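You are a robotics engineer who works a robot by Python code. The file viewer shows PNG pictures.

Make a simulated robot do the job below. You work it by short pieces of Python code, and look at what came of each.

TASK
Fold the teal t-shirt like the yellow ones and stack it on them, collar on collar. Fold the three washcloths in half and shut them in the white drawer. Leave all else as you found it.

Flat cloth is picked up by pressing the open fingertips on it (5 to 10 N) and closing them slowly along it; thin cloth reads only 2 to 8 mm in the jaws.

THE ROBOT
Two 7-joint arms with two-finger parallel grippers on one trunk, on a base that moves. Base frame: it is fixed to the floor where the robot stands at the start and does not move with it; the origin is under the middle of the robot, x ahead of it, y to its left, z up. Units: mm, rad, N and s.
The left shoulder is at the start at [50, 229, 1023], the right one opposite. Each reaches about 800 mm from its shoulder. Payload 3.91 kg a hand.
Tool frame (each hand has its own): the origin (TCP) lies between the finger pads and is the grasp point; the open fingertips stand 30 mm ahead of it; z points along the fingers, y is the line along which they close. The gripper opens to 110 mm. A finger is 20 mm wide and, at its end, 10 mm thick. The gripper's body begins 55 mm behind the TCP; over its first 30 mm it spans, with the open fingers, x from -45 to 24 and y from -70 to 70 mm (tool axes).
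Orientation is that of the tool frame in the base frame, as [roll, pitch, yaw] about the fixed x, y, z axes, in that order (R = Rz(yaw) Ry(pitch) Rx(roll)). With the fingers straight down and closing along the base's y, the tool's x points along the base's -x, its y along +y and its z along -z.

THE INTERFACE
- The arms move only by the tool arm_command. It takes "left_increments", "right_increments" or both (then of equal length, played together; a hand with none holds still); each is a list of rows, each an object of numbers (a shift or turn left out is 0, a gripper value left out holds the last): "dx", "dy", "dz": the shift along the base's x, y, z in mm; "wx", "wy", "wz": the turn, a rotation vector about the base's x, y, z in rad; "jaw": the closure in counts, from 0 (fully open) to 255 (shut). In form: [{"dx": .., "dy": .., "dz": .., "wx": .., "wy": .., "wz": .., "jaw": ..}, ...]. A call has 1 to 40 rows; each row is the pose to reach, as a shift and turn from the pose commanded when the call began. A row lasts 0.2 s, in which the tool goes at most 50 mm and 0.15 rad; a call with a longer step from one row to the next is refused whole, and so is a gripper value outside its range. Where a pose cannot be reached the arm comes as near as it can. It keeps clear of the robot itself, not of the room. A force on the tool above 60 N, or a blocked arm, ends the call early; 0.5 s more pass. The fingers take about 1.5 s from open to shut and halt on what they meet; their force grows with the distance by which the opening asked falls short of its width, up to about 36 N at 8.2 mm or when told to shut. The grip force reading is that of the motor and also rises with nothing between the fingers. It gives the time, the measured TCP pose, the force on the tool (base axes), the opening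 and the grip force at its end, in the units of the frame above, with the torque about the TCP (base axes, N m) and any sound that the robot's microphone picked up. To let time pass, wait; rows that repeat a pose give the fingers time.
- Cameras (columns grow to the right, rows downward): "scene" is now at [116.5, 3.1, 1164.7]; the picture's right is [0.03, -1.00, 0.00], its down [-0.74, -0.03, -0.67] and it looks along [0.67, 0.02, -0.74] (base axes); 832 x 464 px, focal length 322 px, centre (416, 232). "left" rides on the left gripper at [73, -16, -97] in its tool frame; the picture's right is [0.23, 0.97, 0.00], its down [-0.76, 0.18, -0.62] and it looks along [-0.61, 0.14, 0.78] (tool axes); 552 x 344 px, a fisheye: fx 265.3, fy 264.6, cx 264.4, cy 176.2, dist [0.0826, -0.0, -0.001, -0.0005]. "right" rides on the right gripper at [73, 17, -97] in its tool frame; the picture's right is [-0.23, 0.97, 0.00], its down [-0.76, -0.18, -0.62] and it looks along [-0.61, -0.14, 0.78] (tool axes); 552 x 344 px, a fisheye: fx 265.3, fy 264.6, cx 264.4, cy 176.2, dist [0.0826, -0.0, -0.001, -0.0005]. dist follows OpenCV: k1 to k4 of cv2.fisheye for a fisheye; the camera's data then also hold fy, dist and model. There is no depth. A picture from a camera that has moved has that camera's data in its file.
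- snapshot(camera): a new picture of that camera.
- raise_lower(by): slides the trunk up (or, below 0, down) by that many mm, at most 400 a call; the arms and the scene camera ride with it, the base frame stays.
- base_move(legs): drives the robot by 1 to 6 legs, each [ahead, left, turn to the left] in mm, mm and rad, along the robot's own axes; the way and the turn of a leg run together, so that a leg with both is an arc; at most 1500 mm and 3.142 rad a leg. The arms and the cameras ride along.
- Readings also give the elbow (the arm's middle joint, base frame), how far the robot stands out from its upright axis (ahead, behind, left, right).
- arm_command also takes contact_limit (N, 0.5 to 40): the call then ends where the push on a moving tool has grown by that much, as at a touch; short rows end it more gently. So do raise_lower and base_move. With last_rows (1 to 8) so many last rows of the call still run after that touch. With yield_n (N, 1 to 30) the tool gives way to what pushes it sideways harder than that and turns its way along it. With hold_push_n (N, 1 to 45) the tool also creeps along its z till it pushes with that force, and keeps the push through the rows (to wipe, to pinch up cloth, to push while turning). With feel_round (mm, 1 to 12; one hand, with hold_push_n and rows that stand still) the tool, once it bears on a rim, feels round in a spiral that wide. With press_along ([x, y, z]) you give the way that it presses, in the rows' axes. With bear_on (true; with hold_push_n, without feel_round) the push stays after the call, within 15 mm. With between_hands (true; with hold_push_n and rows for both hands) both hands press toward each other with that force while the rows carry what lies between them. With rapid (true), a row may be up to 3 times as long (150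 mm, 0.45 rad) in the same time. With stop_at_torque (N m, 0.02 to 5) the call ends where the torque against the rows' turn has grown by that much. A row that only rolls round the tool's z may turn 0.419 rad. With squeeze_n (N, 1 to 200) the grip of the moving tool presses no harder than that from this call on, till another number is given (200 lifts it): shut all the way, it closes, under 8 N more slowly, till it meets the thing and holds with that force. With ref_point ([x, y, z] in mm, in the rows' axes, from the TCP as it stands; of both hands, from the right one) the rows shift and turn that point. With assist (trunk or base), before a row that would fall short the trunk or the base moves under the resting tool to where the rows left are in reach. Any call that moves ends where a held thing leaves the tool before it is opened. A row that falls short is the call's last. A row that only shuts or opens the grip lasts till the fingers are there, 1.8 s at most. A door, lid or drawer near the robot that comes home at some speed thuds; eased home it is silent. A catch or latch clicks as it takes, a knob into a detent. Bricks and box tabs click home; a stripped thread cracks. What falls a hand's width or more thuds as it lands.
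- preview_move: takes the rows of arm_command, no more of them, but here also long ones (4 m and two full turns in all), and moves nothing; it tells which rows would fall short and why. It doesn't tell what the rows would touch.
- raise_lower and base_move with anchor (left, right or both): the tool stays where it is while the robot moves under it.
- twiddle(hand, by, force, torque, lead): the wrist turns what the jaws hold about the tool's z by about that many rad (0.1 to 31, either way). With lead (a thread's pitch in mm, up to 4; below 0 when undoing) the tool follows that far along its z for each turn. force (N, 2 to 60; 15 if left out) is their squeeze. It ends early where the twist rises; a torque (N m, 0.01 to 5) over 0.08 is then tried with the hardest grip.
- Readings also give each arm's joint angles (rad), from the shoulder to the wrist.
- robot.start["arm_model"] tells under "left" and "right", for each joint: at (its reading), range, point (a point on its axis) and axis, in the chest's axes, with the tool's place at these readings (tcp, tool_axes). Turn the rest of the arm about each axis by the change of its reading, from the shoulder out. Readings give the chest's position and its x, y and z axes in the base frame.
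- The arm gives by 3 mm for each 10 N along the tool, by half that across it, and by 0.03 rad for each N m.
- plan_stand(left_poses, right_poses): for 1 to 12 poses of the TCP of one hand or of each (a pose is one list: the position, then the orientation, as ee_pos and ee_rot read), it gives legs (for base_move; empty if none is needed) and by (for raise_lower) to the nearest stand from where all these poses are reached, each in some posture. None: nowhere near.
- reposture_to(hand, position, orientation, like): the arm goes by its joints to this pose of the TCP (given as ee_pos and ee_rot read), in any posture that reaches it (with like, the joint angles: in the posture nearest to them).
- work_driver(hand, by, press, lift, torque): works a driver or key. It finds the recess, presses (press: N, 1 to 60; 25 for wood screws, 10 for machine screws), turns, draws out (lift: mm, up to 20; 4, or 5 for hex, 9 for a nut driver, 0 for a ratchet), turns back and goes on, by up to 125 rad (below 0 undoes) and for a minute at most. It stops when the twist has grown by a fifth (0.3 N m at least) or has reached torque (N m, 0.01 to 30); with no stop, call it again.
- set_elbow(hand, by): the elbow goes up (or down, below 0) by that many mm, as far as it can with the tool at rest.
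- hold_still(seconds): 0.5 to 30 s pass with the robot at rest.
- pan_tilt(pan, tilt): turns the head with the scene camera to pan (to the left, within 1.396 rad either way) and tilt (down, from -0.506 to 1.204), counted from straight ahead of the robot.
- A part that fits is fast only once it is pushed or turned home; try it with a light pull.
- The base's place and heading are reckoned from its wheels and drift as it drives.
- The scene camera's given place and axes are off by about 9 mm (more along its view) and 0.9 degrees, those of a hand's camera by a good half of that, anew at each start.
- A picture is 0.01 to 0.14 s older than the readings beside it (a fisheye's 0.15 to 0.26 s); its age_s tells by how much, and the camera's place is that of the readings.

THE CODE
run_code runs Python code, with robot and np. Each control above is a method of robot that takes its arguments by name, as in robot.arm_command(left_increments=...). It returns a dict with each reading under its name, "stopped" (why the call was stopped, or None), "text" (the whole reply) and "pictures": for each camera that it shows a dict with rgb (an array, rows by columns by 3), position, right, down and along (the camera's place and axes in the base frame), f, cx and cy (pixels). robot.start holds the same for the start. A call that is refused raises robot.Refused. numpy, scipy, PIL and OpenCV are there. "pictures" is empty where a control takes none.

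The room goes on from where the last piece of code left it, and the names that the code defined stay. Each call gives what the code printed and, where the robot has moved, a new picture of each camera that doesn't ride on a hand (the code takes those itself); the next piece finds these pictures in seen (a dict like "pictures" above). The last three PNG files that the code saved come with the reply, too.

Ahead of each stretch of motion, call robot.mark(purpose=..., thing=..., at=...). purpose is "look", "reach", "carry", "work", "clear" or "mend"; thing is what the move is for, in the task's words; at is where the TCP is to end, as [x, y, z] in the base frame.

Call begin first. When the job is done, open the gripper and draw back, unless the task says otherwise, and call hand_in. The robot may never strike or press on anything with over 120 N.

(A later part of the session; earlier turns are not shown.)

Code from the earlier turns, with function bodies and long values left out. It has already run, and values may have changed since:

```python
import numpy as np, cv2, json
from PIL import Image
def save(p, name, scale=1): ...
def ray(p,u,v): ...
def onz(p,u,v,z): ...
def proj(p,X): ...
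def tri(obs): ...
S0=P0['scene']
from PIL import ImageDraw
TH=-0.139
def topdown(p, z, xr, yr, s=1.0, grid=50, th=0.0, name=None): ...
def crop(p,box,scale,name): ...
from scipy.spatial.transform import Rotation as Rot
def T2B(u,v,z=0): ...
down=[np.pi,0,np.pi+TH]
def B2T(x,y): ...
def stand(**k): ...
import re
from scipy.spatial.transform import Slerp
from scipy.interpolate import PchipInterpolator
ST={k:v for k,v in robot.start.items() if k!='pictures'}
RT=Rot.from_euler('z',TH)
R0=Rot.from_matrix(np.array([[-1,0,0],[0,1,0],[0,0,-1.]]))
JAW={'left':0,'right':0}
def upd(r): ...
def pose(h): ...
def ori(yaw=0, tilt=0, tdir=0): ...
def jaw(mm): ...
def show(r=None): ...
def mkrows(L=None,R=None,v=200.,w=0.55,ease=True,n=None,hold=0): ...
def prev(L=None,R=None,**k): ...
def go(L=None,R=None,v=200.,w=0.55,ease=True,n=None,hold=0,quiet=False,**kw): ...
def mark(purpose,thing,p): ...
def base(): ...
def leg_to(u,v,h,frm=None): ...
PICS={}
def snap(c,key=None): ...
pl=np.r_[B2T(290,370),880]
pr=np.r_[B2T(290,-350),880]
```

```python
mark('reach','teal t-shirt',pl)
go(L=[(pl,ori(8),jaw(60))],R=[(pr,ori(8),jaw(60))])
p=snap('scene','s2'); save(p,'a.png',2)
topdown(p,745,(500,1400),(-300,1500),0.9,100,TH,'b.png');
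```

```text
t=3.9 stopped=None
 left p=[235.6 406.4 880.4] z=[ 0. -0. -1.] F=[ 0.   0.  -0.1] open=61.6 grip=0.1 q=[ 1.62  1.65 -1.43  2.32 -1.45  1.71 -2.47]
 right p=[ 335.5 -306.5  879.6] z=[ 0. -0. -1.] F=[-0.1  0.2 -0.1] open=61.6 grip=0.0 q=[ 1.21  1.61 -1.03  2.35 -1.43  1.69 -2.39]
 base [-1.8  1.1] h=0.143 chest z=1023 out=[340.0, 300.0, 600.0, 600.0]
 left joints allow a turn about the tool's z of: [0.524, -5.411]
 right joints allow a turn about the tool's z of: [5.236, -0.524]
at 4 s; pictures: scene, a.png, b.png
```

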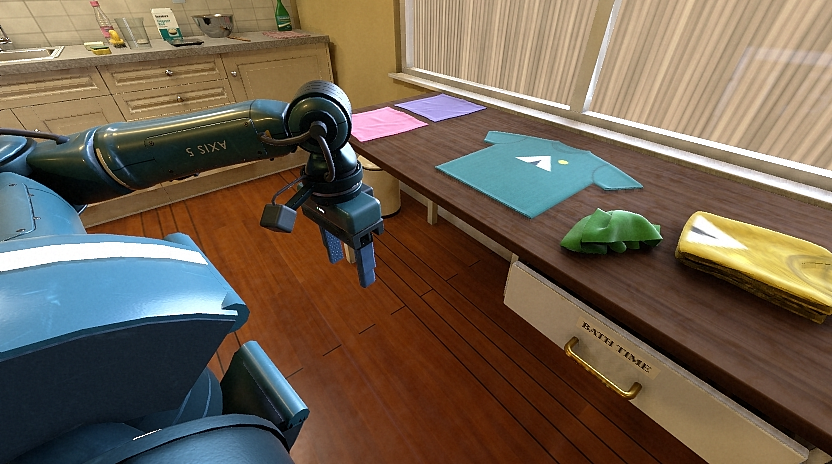

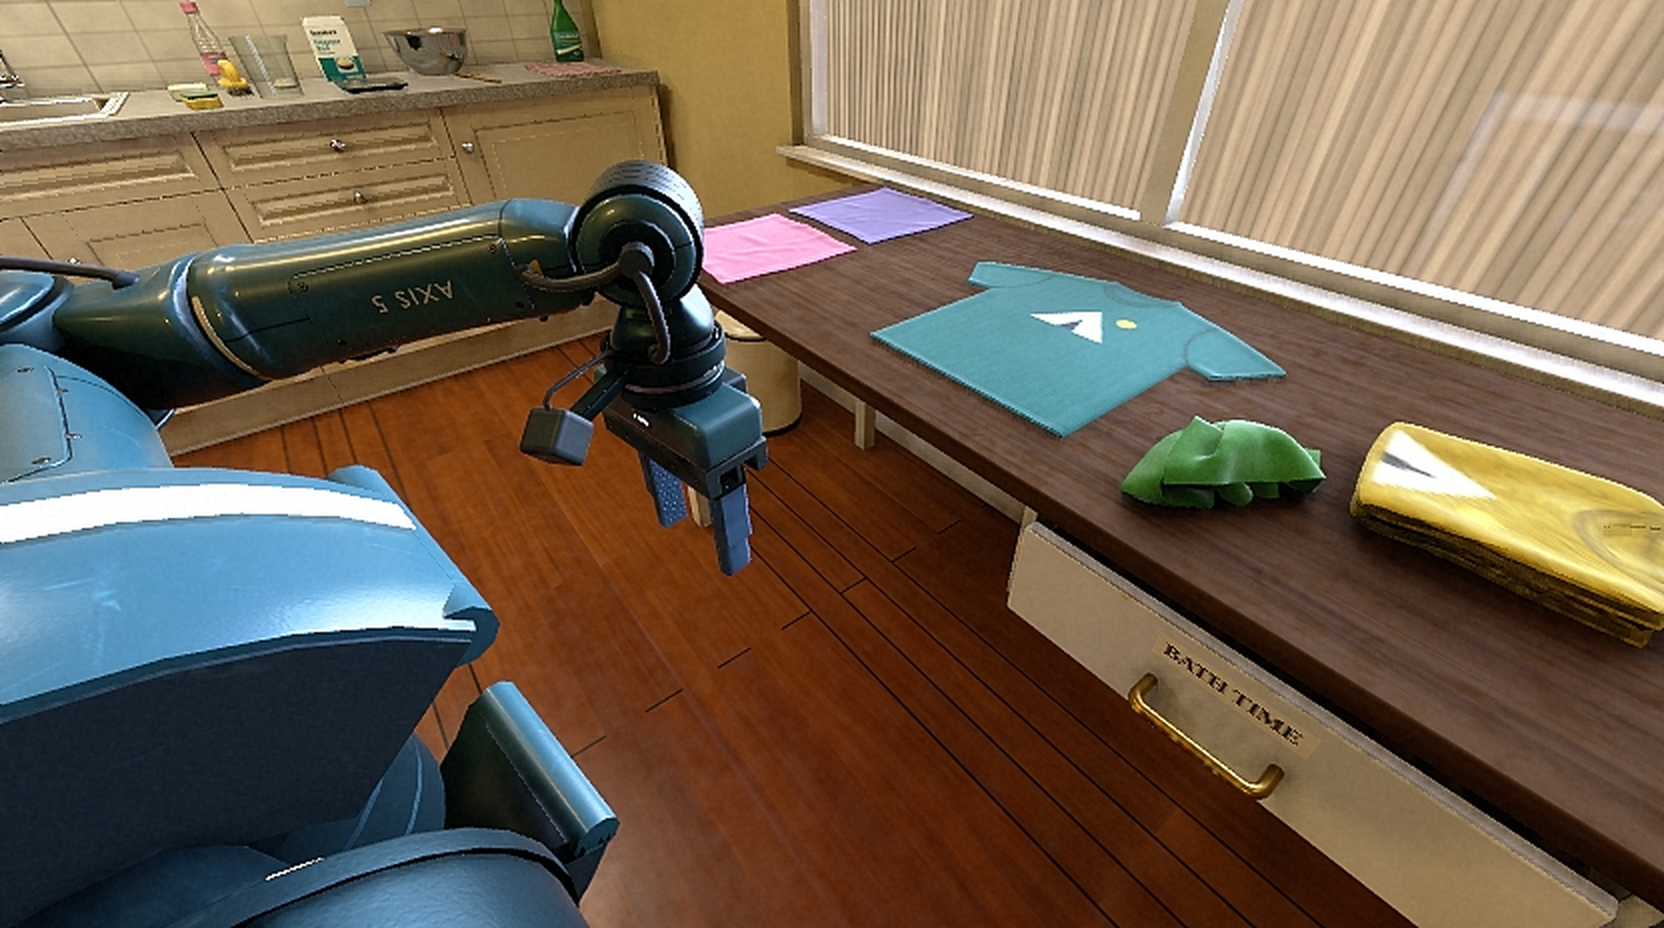

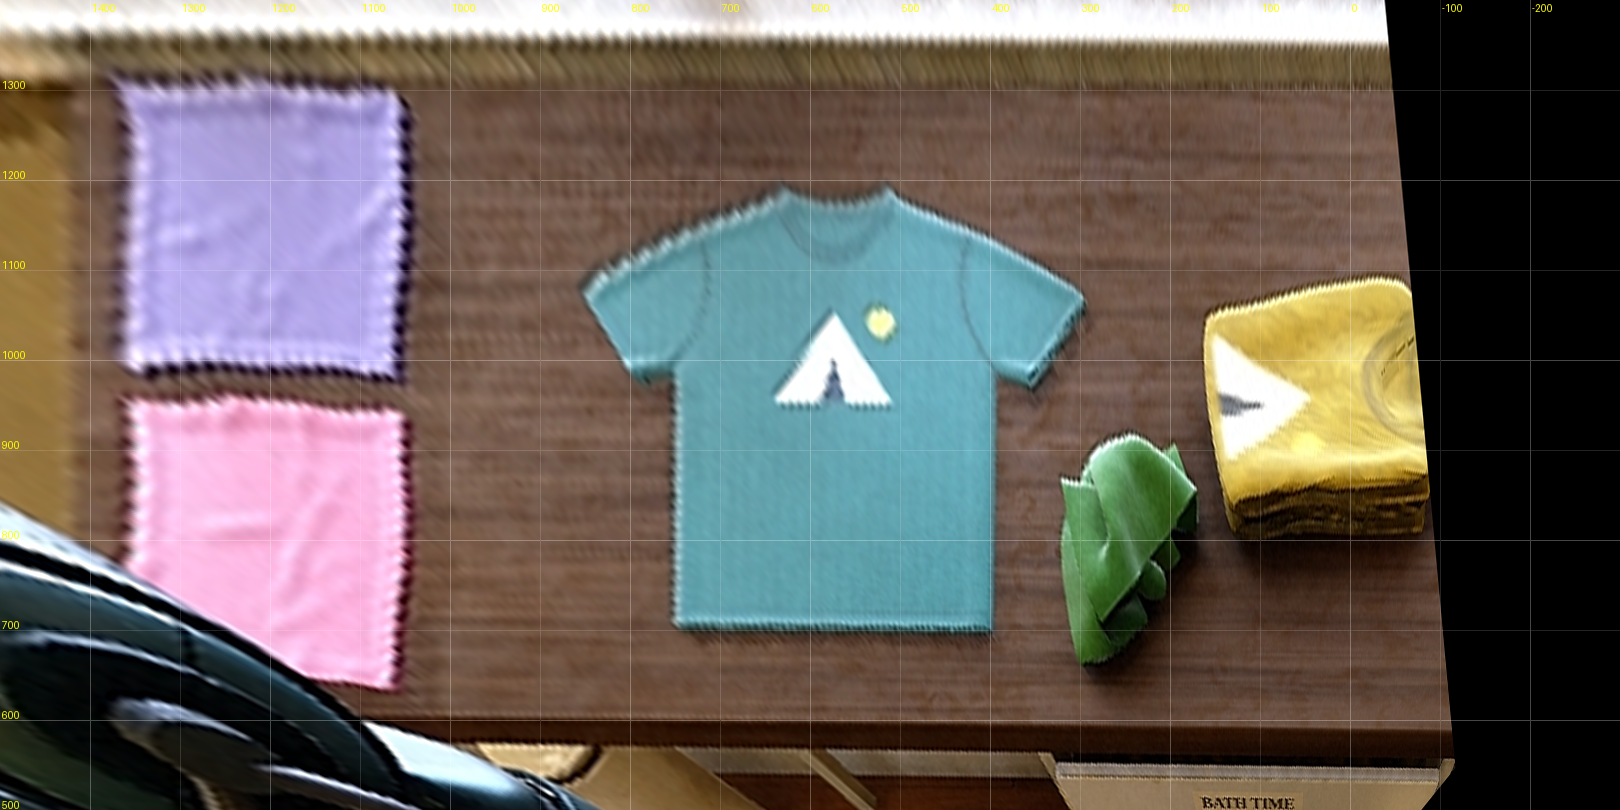

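```python
def virt(st,wps,dz=0):
    # waypoints as seen from a virtual stand -> same robot-relative poses at the present stand
    b=base(); Rv=Rot.from_euler('z',b[2]-st[2])
    out=[]
    for wp in wps:
        p=Rv.apply(np.array(wp[0],float)-[st[0],st[1],dz])+[b[0],b[1],0]
        out.append((p,Rv*wp[1]))
    return out
def prev_at(st,L=None,R=None,dz=0,**k):
    prev(virt(st,L,dz) if L else None, virt(st,R,dz) if R else None,**k)
for st in [(400,520,-0.25),(420,560,-0.25),(420,600,-0.3),(425,560,0),(425,500,-0.15)]:
  for tilt in (15,25,35):
    print(st,tilt,end=' ')
    tip=np.array([1145,480,748]); Q=ori(0,tilt,0); tcp=tip-30*Q.apply([0,0,1])
    prev_at(st,L=[(tcp+[-60,30,100],Q),(tcp,Q)],R=[((715,480,860),ori()),((715,480,778),ori())])
```

```text
(400, 520, -0.25) 15 19 rows: left hand would fall short: row 17, 18, 19 (row 17: the arm is stretched; short by 8.0 mm and 0.0 rad; no clear posture reaches the last pose from here; it does with the base 100.0 mm ahead and 0.0 to the left; it does with the tool turned by [0.14, -0.506, 0.0] rad about the base axes; with assist the robot looks for a place from which the rows are in reach)
(400, 520, -0.25) 25 19 rows: every row is in reach
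(400, 520, -0.25) 35 19 rows: every row is in reach
(420, 560, -0.25) 15 17 rows: left hand would fall short: row 16, 17 (row 16: the arm is stretched; short by 32.0 mm and 0.0 rad; no clear posture reaches the last pose from here; it does with the base 100.0 mm ahead and 0.0 to the left; it does with the tool turned by [0.14, -0.506, 0.0] rad about the base axes; with assist the robot looks for a place from which the rows are in reach)
(420, 560, -0.25) 25 17 rows: every row is in reach
(420, 560, -0.25) 35 17 rows: every row is in reach
(420, 600, -0.3) 15 17 rows: left hand would fall short: row 15, 16, 17 (row 15: joint 4 at its end (1 is at the shoulder); short by 11.0 mm and 0.0 rad; no clear posture reaches the last pose from here; it does with the base 100.0 mm ahead and 0.0 to the left; it does with the tool turned by [-0.227, -0.454, -0.087] rad about the base axes; with assist the robot looks for a place from which the rows are in reach)
(420, 600, -0.3) 25 17 rows: every row is in reach
(420, 600, -0.3) 35 17 rows: every row is in reach
(425, 560, 0) 15 20 rows: left hand would fall short: row 16, 17, 18, 19, 20 (row 16: the arm is stretched; short by 12.0 mm and 0.0 rad; no clear posture reaches the last pose from here; it does with the base 200.0 mm ahead and 0.0 to the left; with assist the robot looks for a place from which the rows are in reach)
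(425, 560, 0) 25 20 rows: left hand would fall short: row 18, 19, 20 (row 18: joint 2 at its end (1 is at the shoulder); short by 41.0 mm and 0.0 rad; no clear posture reaches the last pose from here; it does with the base 71.0 mm ahead and -71.0 to the left; with assist the robot looks for a place from which the rows are in reach)
(425, 560, 0) 35 20 rows: left hand would fall short: row 19, 20 (row 19: joint 2 at its end (1 is at the shoulder); short by 20.0 mm and 0.0 rad; no clear posture reaches the last pose from here; it does with the base 100.0 mm ahead and 0.0 to the left; with assist the robot looks for a place from which the rows are in reach)
(425, 500, -0.15) 15 18 rows: left hand would fall short: row 17, 18 (row 17: the arm is stretched; short by 20.0 mm and 0.0 rad; no clear posture reaches the last pose from here; it does with the base 100.0 mm ahead and 0.0 to the left; it does with the tool turned by [0.087, -0.524, 0.0] rad about the base axes; with assist the robot looks for a place from which the rows are in reach)
(425, 500, -0.15) 25 18 rows: every row is in reach
(425, 500, -0.15) 35 18 rows: every row is in reach
at 4 s; pictures: scene
```

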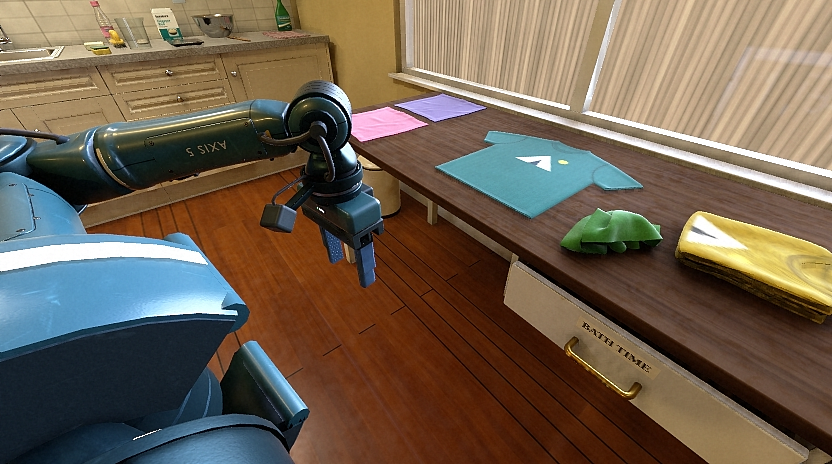

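```python
mark('reach','teal t-shirt',(745,760,880))
r=upd(robot.base_move(legs=[leg_to(395,490,-0.25)])); show(r)
r=upd(robot.pan_tilt(pan=0.15,tilt=0.85))
p=snap('scene','s3'); save(p,'a.png',2)
topdown(p,745,(550,1350),(-200,1000),1.3,50,TH,'b.png');
```

```text
t=8.7 stopped=None
 left p=[763.  794.3 879.8] z=[-0. -0. -1.] F=[ 0.2  0.2 -0.1] open=61.6 grip=0.0 q=[ 1.62  1.65 -1.43  2.31 -1.45  1.71 -2.47]
 right p=[601.   93.6 879.6] z=[-0. -0. -1.] F=[0.2 0.  0. ] open=61.6 grip=0.0 q=[ 1.21  1.6  -1.02  2.35 -1.43  1.69 -2.39]
 base [400.1 498.6] h=-0.234 chest z=1023 out=[340.0, 300.0, 600.0, 600.0]
at 10 s; pictures: scene, a.png, b.png
```

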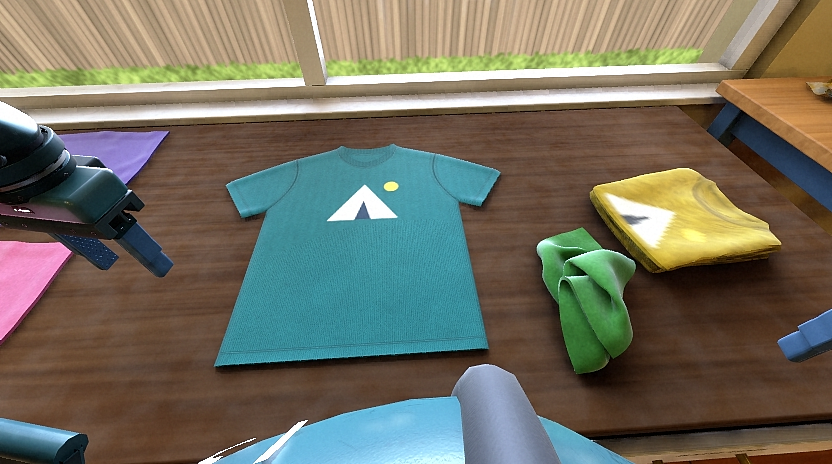

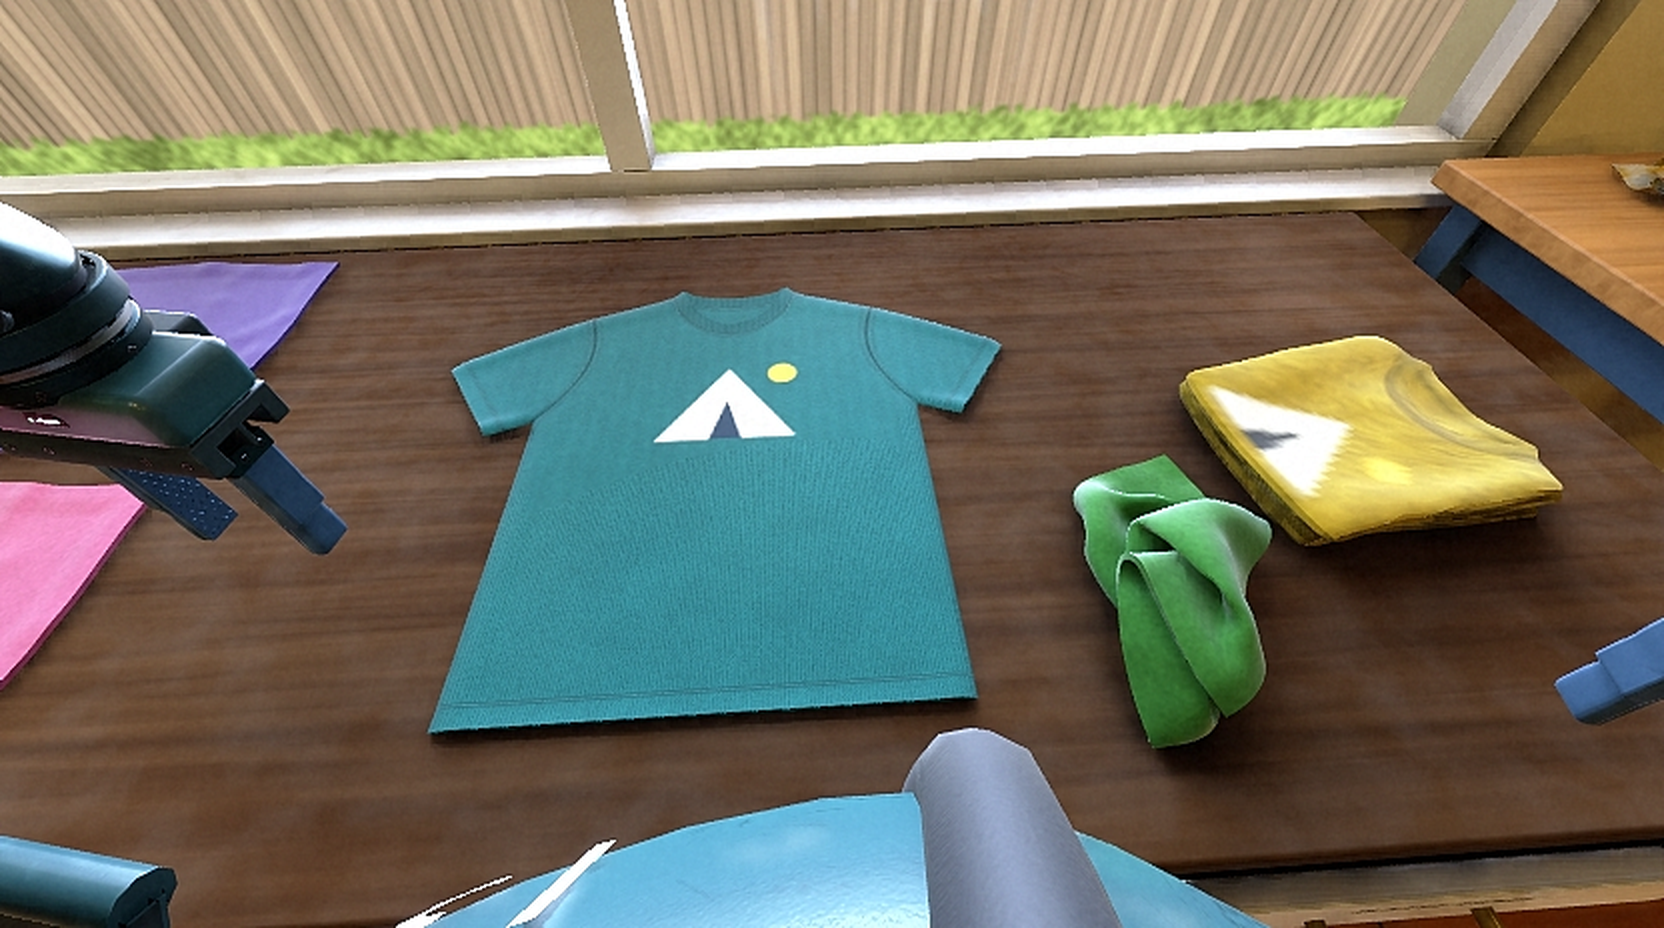

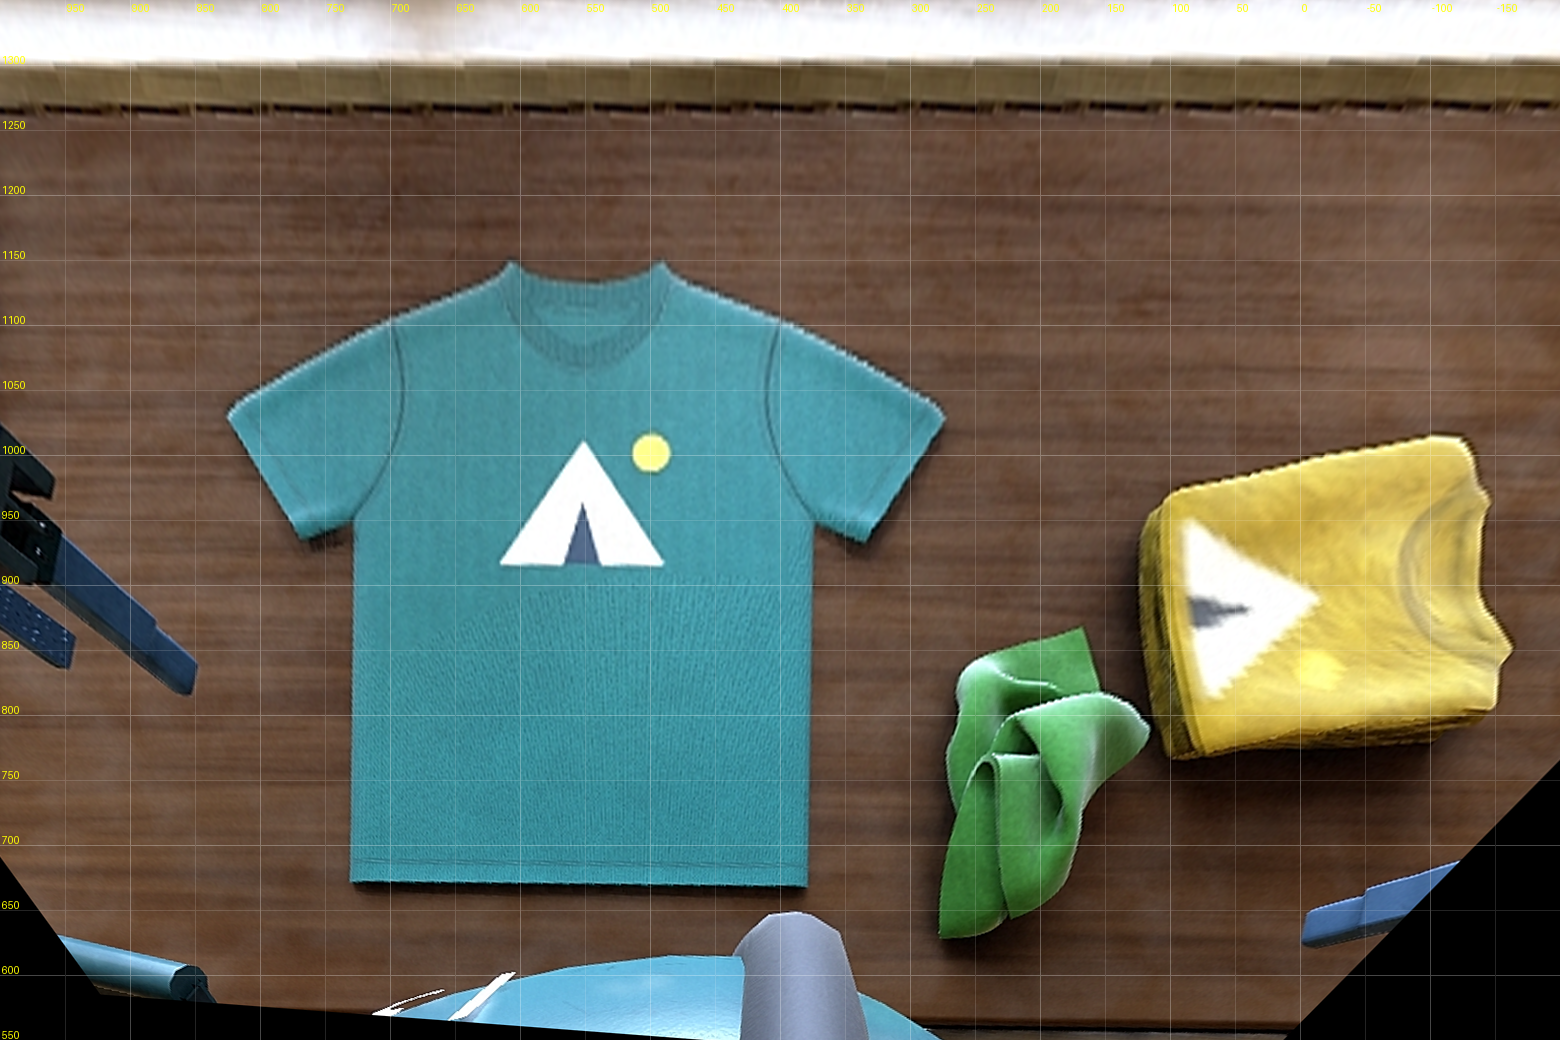

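```python
from scipy.optimize import least_squares
S0['st']={k:v for k,v in robot.start.items() if k!='pictures'}
PICS['s0']=S0
def corr(p,m,od=None):
    # m: mount error (3 shift in camera axes, 3 turn in camera axes); od: odometry error (x,y,heading)
    q=dict(p); A=np.stack([p['right'],p['down'],p['along']],1)
    U,_,Vt=np.linalg.svd(A);A=U@Vt
    pos=np.array(p['position'])+A@m[:3]; A=A@Rot.from_rotvec(m[3:6]).as_matrix()
    if od is not None:
        Z=Rot.from_euler('z',od[2]).as_matrix(); c=np.r_[p['st']['robot x, y, heading'][:2],0]
        pos=c+Z@(pos-c)+[od[0],od[1],0]; A=Z@A
    q['position']=pos;q['right'],q['down'],q['along']=A.T
    return q
def h2(u,v): return ((u+.5)/2-.5,(v+.5)/2-.5)
F={'hemL':{'s3':(428,733),'s2':(870,333),'s0':(320,268)},'hemR':{'s3':(976,697),'s2':(1062,435)},
'apex':{'s3':(730,369),'s2':(1101,312)},'tl':{'s3':(653,441),'s2':(1030,313)},'tr':{'s3':(796,434),'s2':(1101,342)},
'sun':{'s3':(782,373),'s2':(1126,324),'s0':(607,164)},'slR':{'s3':(1001,345),'s2':(1286,374),'s0':(756,167)},
'colR':{'s3':(788,288),'s0':(648,128)},'tab':{'s3':(1352,212),'s0':(1107,132)},'pur':{'s3':(339,262),'s2':(973,216)}}
def tip(key,h,side):
    st=PICS[key]['st'];R=Rot.from_euler('xyz',st[h+'_ee_rot'])
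    return np.array(st[h+'_ee_pos'])+R.apply([0,side*(st[h+'_opening']/2+5),30])
for key in('s0','s2','s3'):
    im=Image.fromarray(PICS[key]['rgb']).resize((832*4,464*4),Image.BICUBIC);d=ImageDraw.Draw(im);tiles=[]
    for h in('left','right'):
        for side in(1,-1):
            st=PICS[key]['st'];R=Rot.from_euler('xyz',st[h+'_ee_rot']);c=tip(key,h,side)
            Q=(proj(PICS[key],[c+R.apply([a,b,0]) for a,b in((10,5),(10,-5),(-10,-5),(-10,5),(10,5))])+.5)*4
            if 0<Q[0,0]<832*4 and 0<Q[0,1]<464*4:
                d.line([tuple(q) for q in Q],fill=(255,0,0)); m=Q[:4].mean(0).astype(int); print(key,h,side,Q[:4].mean(0)/4-.5)
                tiles.append(im.crop((m[0]-100,m[1]-100,m[0]+100,m[1]+100)).resize((400,400),Image.BICUBIC))
    W=Image.new('RGB',(400*len(tiles),400))
    for i,t in enumerate(tiles):W.paste(t,(400*i,0))
    W.save(key+'.png')
```

```text
s0 left 1 [270.5 202.2]
s0 left -1 [348.2 204.7]
s0 right 1 [471.2 245.7]
s0 right -1 [544.6 248.1]
s2 left 1 [338.8 258.4]
s2 left -1 [369.  281.6]
s3 left 1 [116.4 258.3]
s3 left -1 [170.4 265.7]
s3 right 1 [770.9 347.7]
at 10 s; pictures: s0.png, s2.png, s3.png
```

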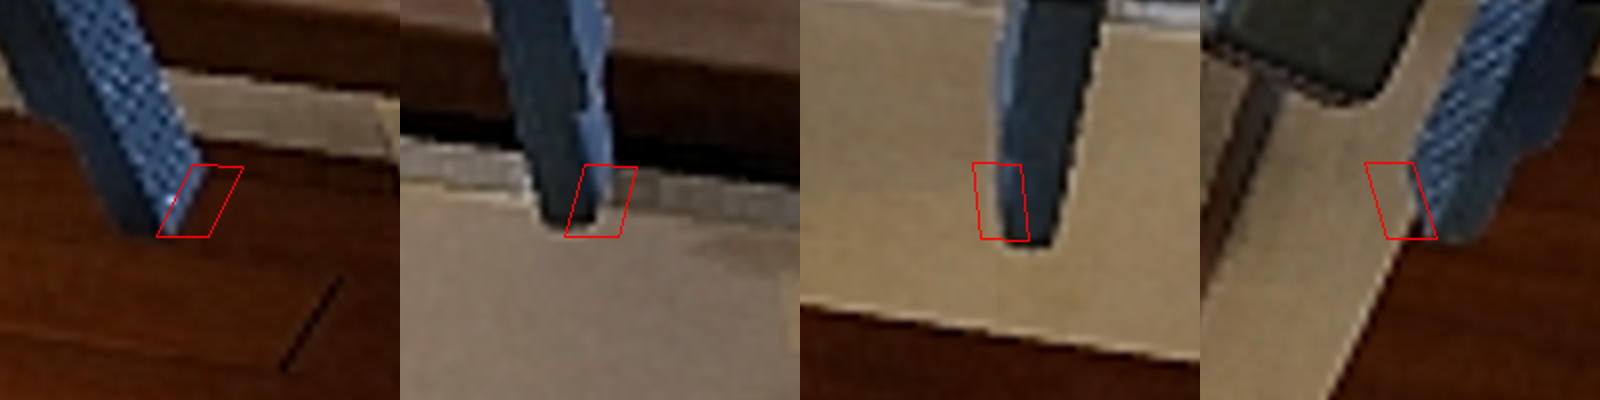

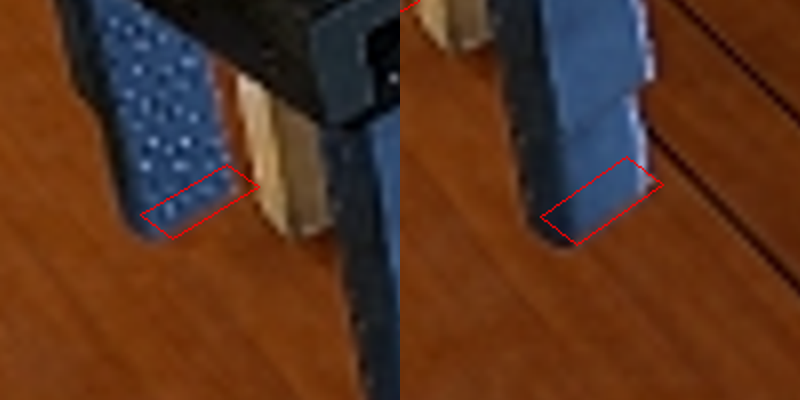

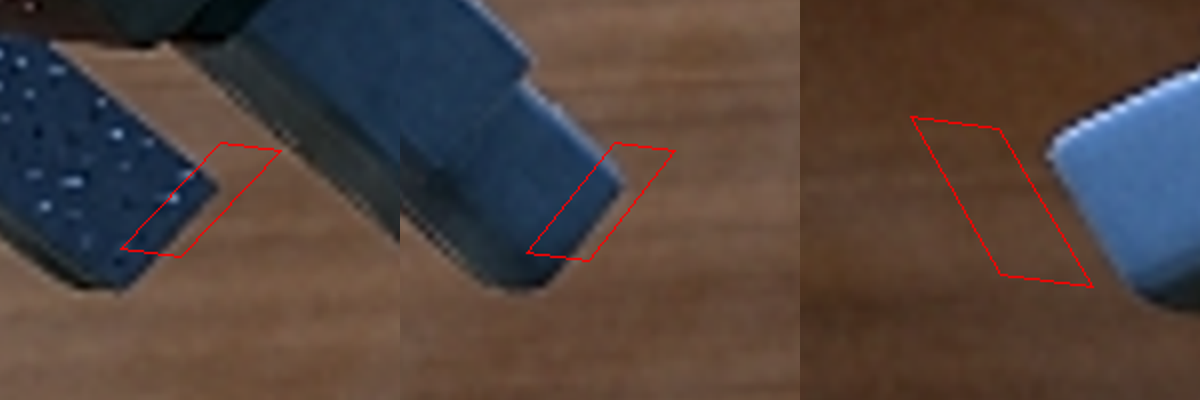

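```python
TIPS=[('s0','left',1,(270.5-4.7,202.2-.2)),('s0','left',-1,(348.2-3.1,204.7-1)),('s0','right',1,(471.2+3,245.7+.8)),('s0','right',-1,(544.6+5.6,248.1+.4)),
('s2','left',1,(338.8-2.7,258.4+.3)),('s2','left',-1,(369-1.9,281.6+.4)),('s3','left',1,(116.4-7.5,258.3+4.1)),('s3','left',-1,(170.4-6.5,265.7+3.7)),('s3','right',1,(770.9+17,347.7+3.1))]
names=list(F)
grp={('s0','left'):0,('s0','right'):1,('s2','left'):2,('s3','left'):2,('s3','right'):3}
def res(x):
    m=x[:6];od=x[6:9];zt=x[9];XY=x[10:10+2*len(names)].reshape(-1,2);ho=x[10+2*len(names):].reshape(4,3)
    C={k:corr(PICS[k],m,od if k=='s3' else None) for k in('s0','s2','s3')}
    r=[m[:3]/[4,4,8],m[3:]/0.009,od/[10,10,0.012],ho.ravel()/2.5]
    for n,xy in zip(names,XY):
        z=zt+(0 if n=='tab' else 4)
        for k,uv in F[n].items(): r.append((proj(C[k],[xy[0],xy[1],z])[0]-h2(*uv))/0.7)
    for k,h,s,uv in TIPS:
        b=PICS[k]['st']['robot x, y, heading'][2]
        r.append((proj(corr(PICS[k],m),tip(k,h,s)+Rot.from_euler('z',b).apply(ho[grp[k,h]]))[0]-uv)/0.8)
    return np.concatenate(r)
x0=np.r_[np.zeros(9),755,np.concatenate([onz(PICS['s3'],*h2(*F[n]['s3']),755)[:2] for n in names]),np.zeros(12)]
s=least_squares(res,x0,x_scale='jac');x=s.x
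sd=np.sqrt(np.diag(np.linalg.inv(s.jac.T@s.jac)))
print('mount',x[:3],np.degrees(x[3:6]).round(2).tolist(),'od',x[6:8],round(x[8],4),'table',x[9],sd[9],'cost',s.cost, sd[:3],np.degrees(sd[3:6]).round(2).tolist())
print(x[-12:].reshape(4,3))
MS=x[:6].copy(); ZT=x[9]; OD3=x[6:9].copy()
c3=corr(PICS['s3'],MS)
for n in names: print(n,B2T(*onz(c3,*h2(*F[n]['s3']),ZT+4)[:2]))
topdown(c3,ZT+4,(550,1300),(-200,900),1.4,50,TH,'b.png');
# yellow stack corners by stereo
C={k:corr(PICS[k],MS) for k in('s0','s2','s3')};C['s3']=corr(PICS['s3'],MS,OD3)
for n,o in {'apex':{'s3':(1348,424),'s0':(913,214),'s2':(1497,497)},'tentfar':{'s3':(1212,387),'s0':(840,186),'s2':(1398,436)},'tentnear':{'s3':(1311,495),'s0':(833,233),'s2':(1367,482)},'colnear':{'s3':(1562,490),'s0':(1027,239)}}.items():
    X,e=tri([(C[k],*h2(*uv)) for k,uv in o.items()]);print(n,RT.inv().apply(X),e)
```

```text
mount [ 0.1 -0.4  8.3] [-0.11, -0.2, 0.48] od [9.6 3.2] -0.0026 table 753.2058685891496 5.859401177244535 cost 11.5287588931428 [1.6 1.5 1.5] [0.13, 0.15, 0.12]
[[-0.6  3.6  1.6]
 [-2.5 -2.  -0.4]
 [-2.3  2.4  0.3]
 [-2.7 -1.8  0.5]]
hemL [671.  722.7]
hemR [665.4 386.6]
apex [993.8 548.1]
tl [905.4 611.3]
tr [903.  489.3]
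sun [983.7 499.1]
slR [1006.3  284. ]
colR [1122.8  488.7]
tab [1222.9 -211.3]
pur [1221.9 1000.7]
apex [854.2  52.8 787.7] [0.1, 0.2, 0.2]
tentfar [899.6 145.3 791.6] [1.9, 2.8, 4.0]
tentnear [778.5 135.  796.7] [3.0, 0.6, 3.2]
colnear [783.1 -69.8 793.7] [11.1, 11.1]
at 10 s; pictures: b.png
```

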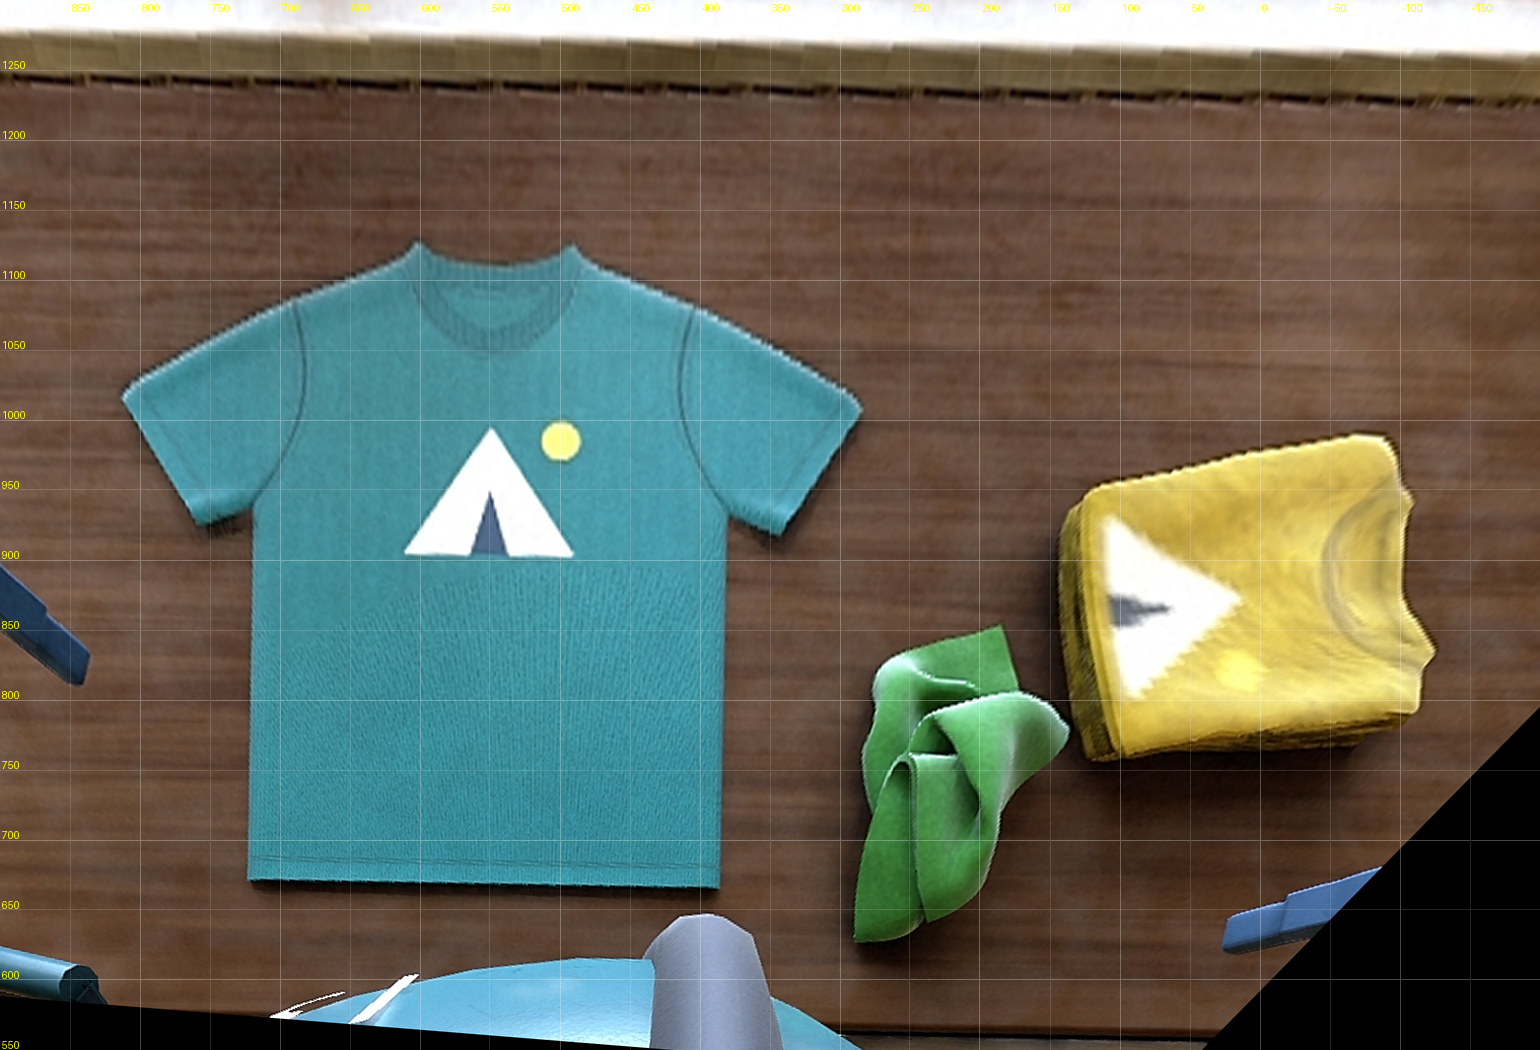

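```python
p=PICS['s3']
crop(p,(210,130,520,240),5,'a.png')
crop(p,(200,320,510,390),5,'b.png')
crop(p,(520,155,800,385),4.5,'c.png')
```

```text
at 10 s; pictures: a.png, b.png, c.png
```

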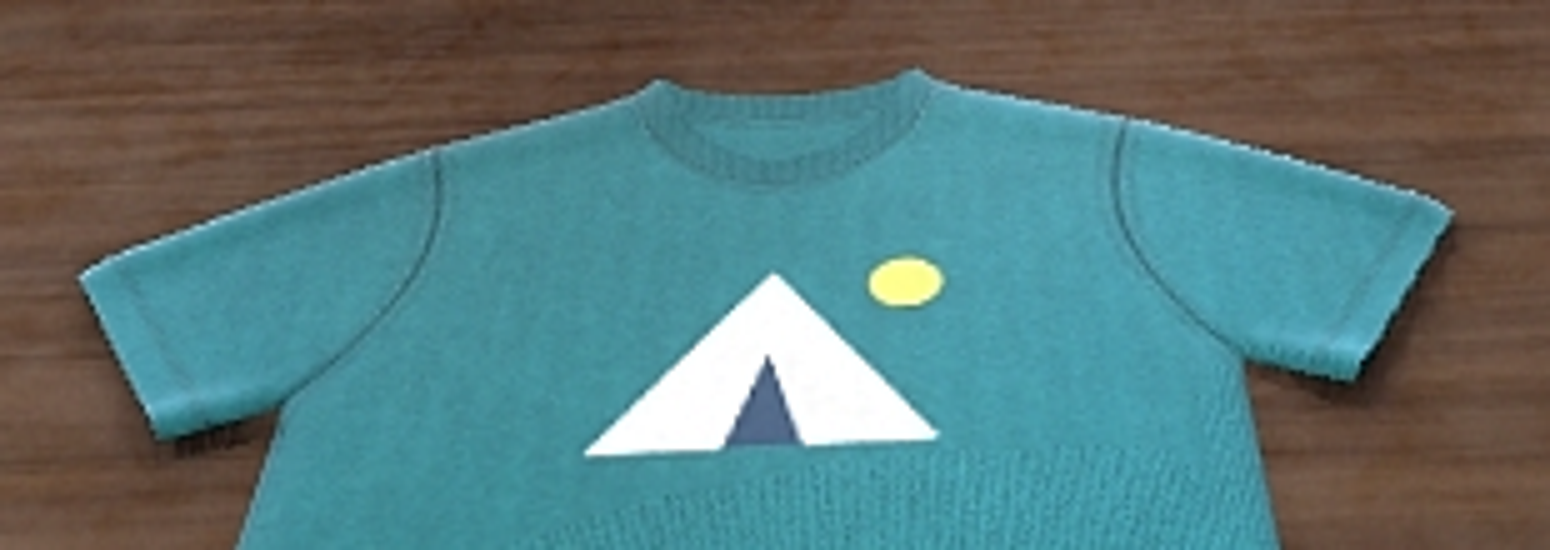

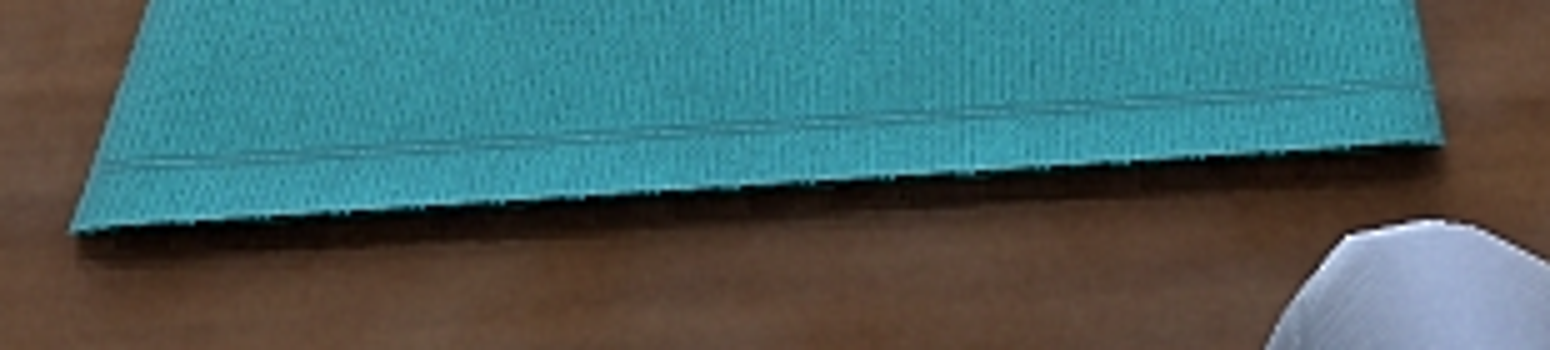

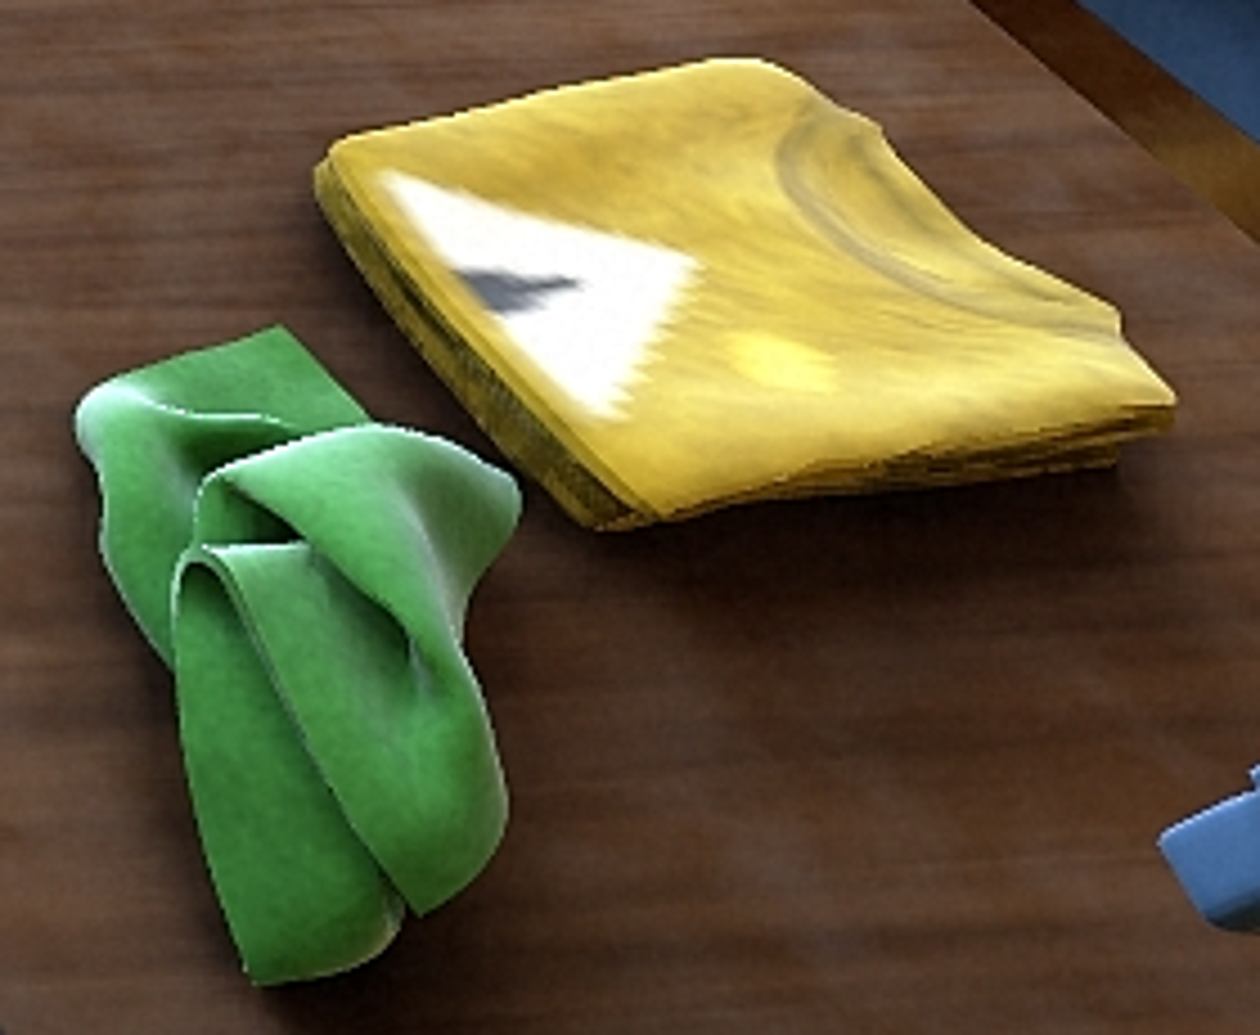

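```python
def tcp(tipp,Q): return np.array(tipp,float)-30*Q.apply([0,0,1])
QL=ori(0,25,0); QR=ori(-180)
tL=np.array([1083,459,ZT+35]); tR=np.array([683,466,ZT+35])
Lw=[((900,620,870),ori(-5,15,0)),(tcp(tL+[-15,5,25],QL),ori(0,24,0)),(tcp(tL,QL),QL)]
Rw=[((665,300,882),ori(-110)),(tcp(tR+[0,-15,35],QR),ori(-172)),(tcp(tR,QR),QR)]
prev(Lw,Rw,w=0.7)
def rig(Pc,yaw,tilt,sep,QL0=QL,QR0=QR):
    # both hands as one rigid pair: Pc = middle of the fingertips, yaw of the line right->left from +u, tilt = fingers lean to the side-panel side
    Z=Rot.from_euler('z',yaw,degrees=True)*Rot.from_euler('x',-tilt,degrees=True)
    d=Z.apply([sep/2,0,0]); a=Z*QL0; b=Z*QR0
    return (tcp(np.array(Pc)+d,a),a),(tcp(np.array(Pc)-d,b),b)
seq=[rig((883,462,ZT),0,0,400),rig((870,520,ZT+160),0,0,400)]
prev(Lw+[s[0] for s in seq],Rw+[s[1] for s in seq])
```

```text
23 rows: every row is in reach
42 rows: every row is in reach
at 10 s; pictures: scene
```

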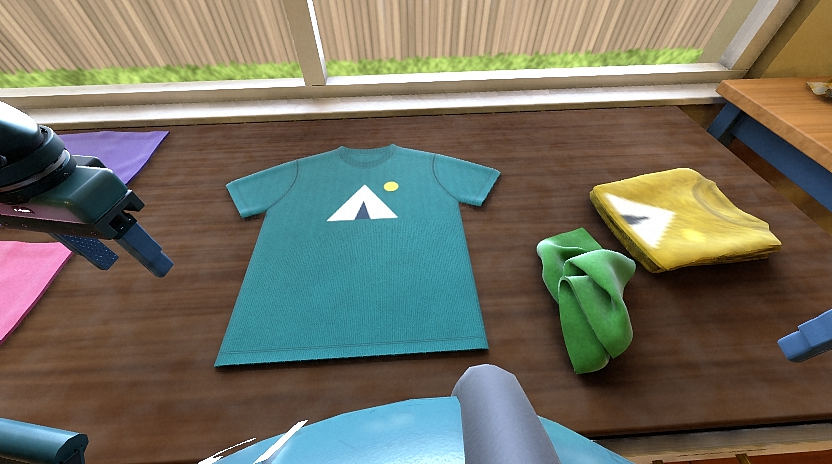

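```python
st2=(400,630,0.0)
for dz in (150,200):
  for tilt in (25,35):
    s2=[rig((900,600,ZT+360),45,10,400),rig((1030,640,ZT+350),90,tilt,400),rig((870,640,ZT+180),90,tilt,400),rig((710,640,ZT+15),90,tilt,400)]
    L=Lw+[s[0] for s in seq]+virt(st2,[s[0] for s in s2],dz);R=Rw+[s[1] for s in seq]+virt(st2,[s[1] for s in s2],dz)
    print(dz,tilt);prev(L,R)
```

```text
150 25
68 rows: every row is in reach
150 35
69 rows: right hand would fall short: row 39, 40 (row 39: joint 3, 5 at its end (1 is at the shoulder); short by 31.0 mm and 0.0 rad; another posture of the arm reaches the last pose; with assist the robot looks for a place from which the rows are in reach)
200 25
70 rows: right hand would fall short: row 40 (row 40: joint 3, 5 at its end (1 is at the shoulder); short by 14.0 mm and 0.017 rad; another posture of the arm reaches the last pose; with assist the robot looks for a place from which the rows are in reach)
200 35
71 rows: right hand would fall short: row 39, 40 (row 39: joint 3, 5 at its end (1 is at the shoulder); short by 69.0 mm and 0.017 rad; another posture of the arm reaches the last pose; with assist the robot looks for a place from which the rows are in reach)
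at 10 s; pictures: scene
```

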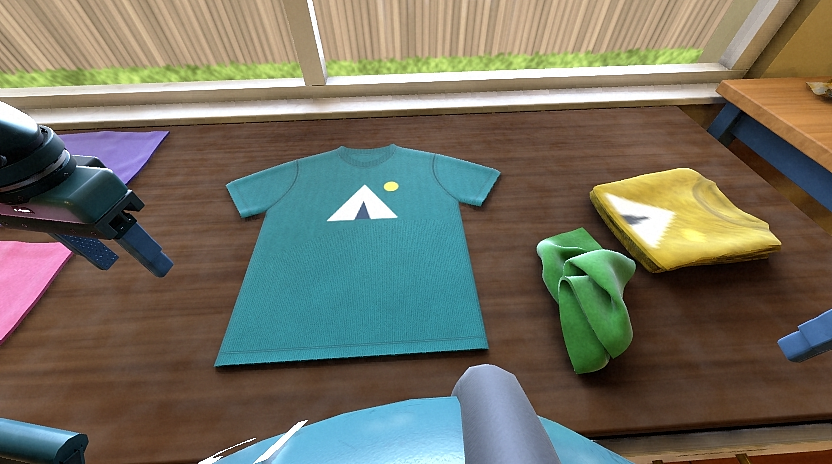

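```python
mark('reach','teal t-shirt',tcp(tL,QL))
go(Lw,Rw,w=0.7)
def sc(key=None): return corr(snap('scene',key),MS)
def overlay(p,pts,name,scale=2,box=None):
    im=Image.fromarray(p['rgb']).resize((p['rgb'].shape[1]*scale,p['rgb'].shape[0]*scale),Image.BICUBIC);d=ImageDraw.Draw(im)
    for X in pts:
        q=(proj(p,T2B(*X))[0]+.5)*scale; d.ellipse([q[0]-3,q[1]-3,q[0]+3,q[1]+3],outline=(255,0,0))
    if box: im=im.crop([b*scale for b in box])
    im.save(name); return im
l=snap('left','l1');r_=snap('right','r1');s=sc('s4')
a=overlay(l,[(1083,459+30,ZT+4),(1083,459-30,ZT+4),(1122.8,488.7,ZT+4),(983.7,499.1,ZT+4)],'a.png')
b=overlay(r_,[(683,466+30,ZT+4),(683,466-30,ZT+4),(665.4,386.6,ZT+4)],'b.png')
A=topdown(l,ZT+4,(950,1180),(340,620),3,20,TH);B=topdown(r_,ZT+4,(560,790),(340,620),3,20,TH)
Image.fromarray(np.hstack([A,B])).save('c.png')
```

```text
t=15.2 stopped=None
 left p=[1069.8  458.7  814.8] z=[ 0.42 -0.   -0.91] F=[0.2 0.  0. ] open=61.6 grip=0.2 q=[ 1.5   0.24 -1.56  1.   -2.    1.29 -2.1 ]
 right p=[683.1 466.  817.9] z=[-0. -0. -1.] F=[-0.1  0.1  0.1] open=61.6 grip=0.1 q=[ 1.5   0.16 -1.57  2.04 -1.63  1.59  1.65]
 base [399.8 498.4] h=-0.234 chest z=1023 out=[700.0, 300.0, 350.0, 310.0]
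 left joints allow a turn about the tool's z of: [0.873, -5.411]
 right joints allow a turn about the tool's z of: [1.396, -4.538]
at 15 s; pictures: scene, a.png, b.png, c.png
```

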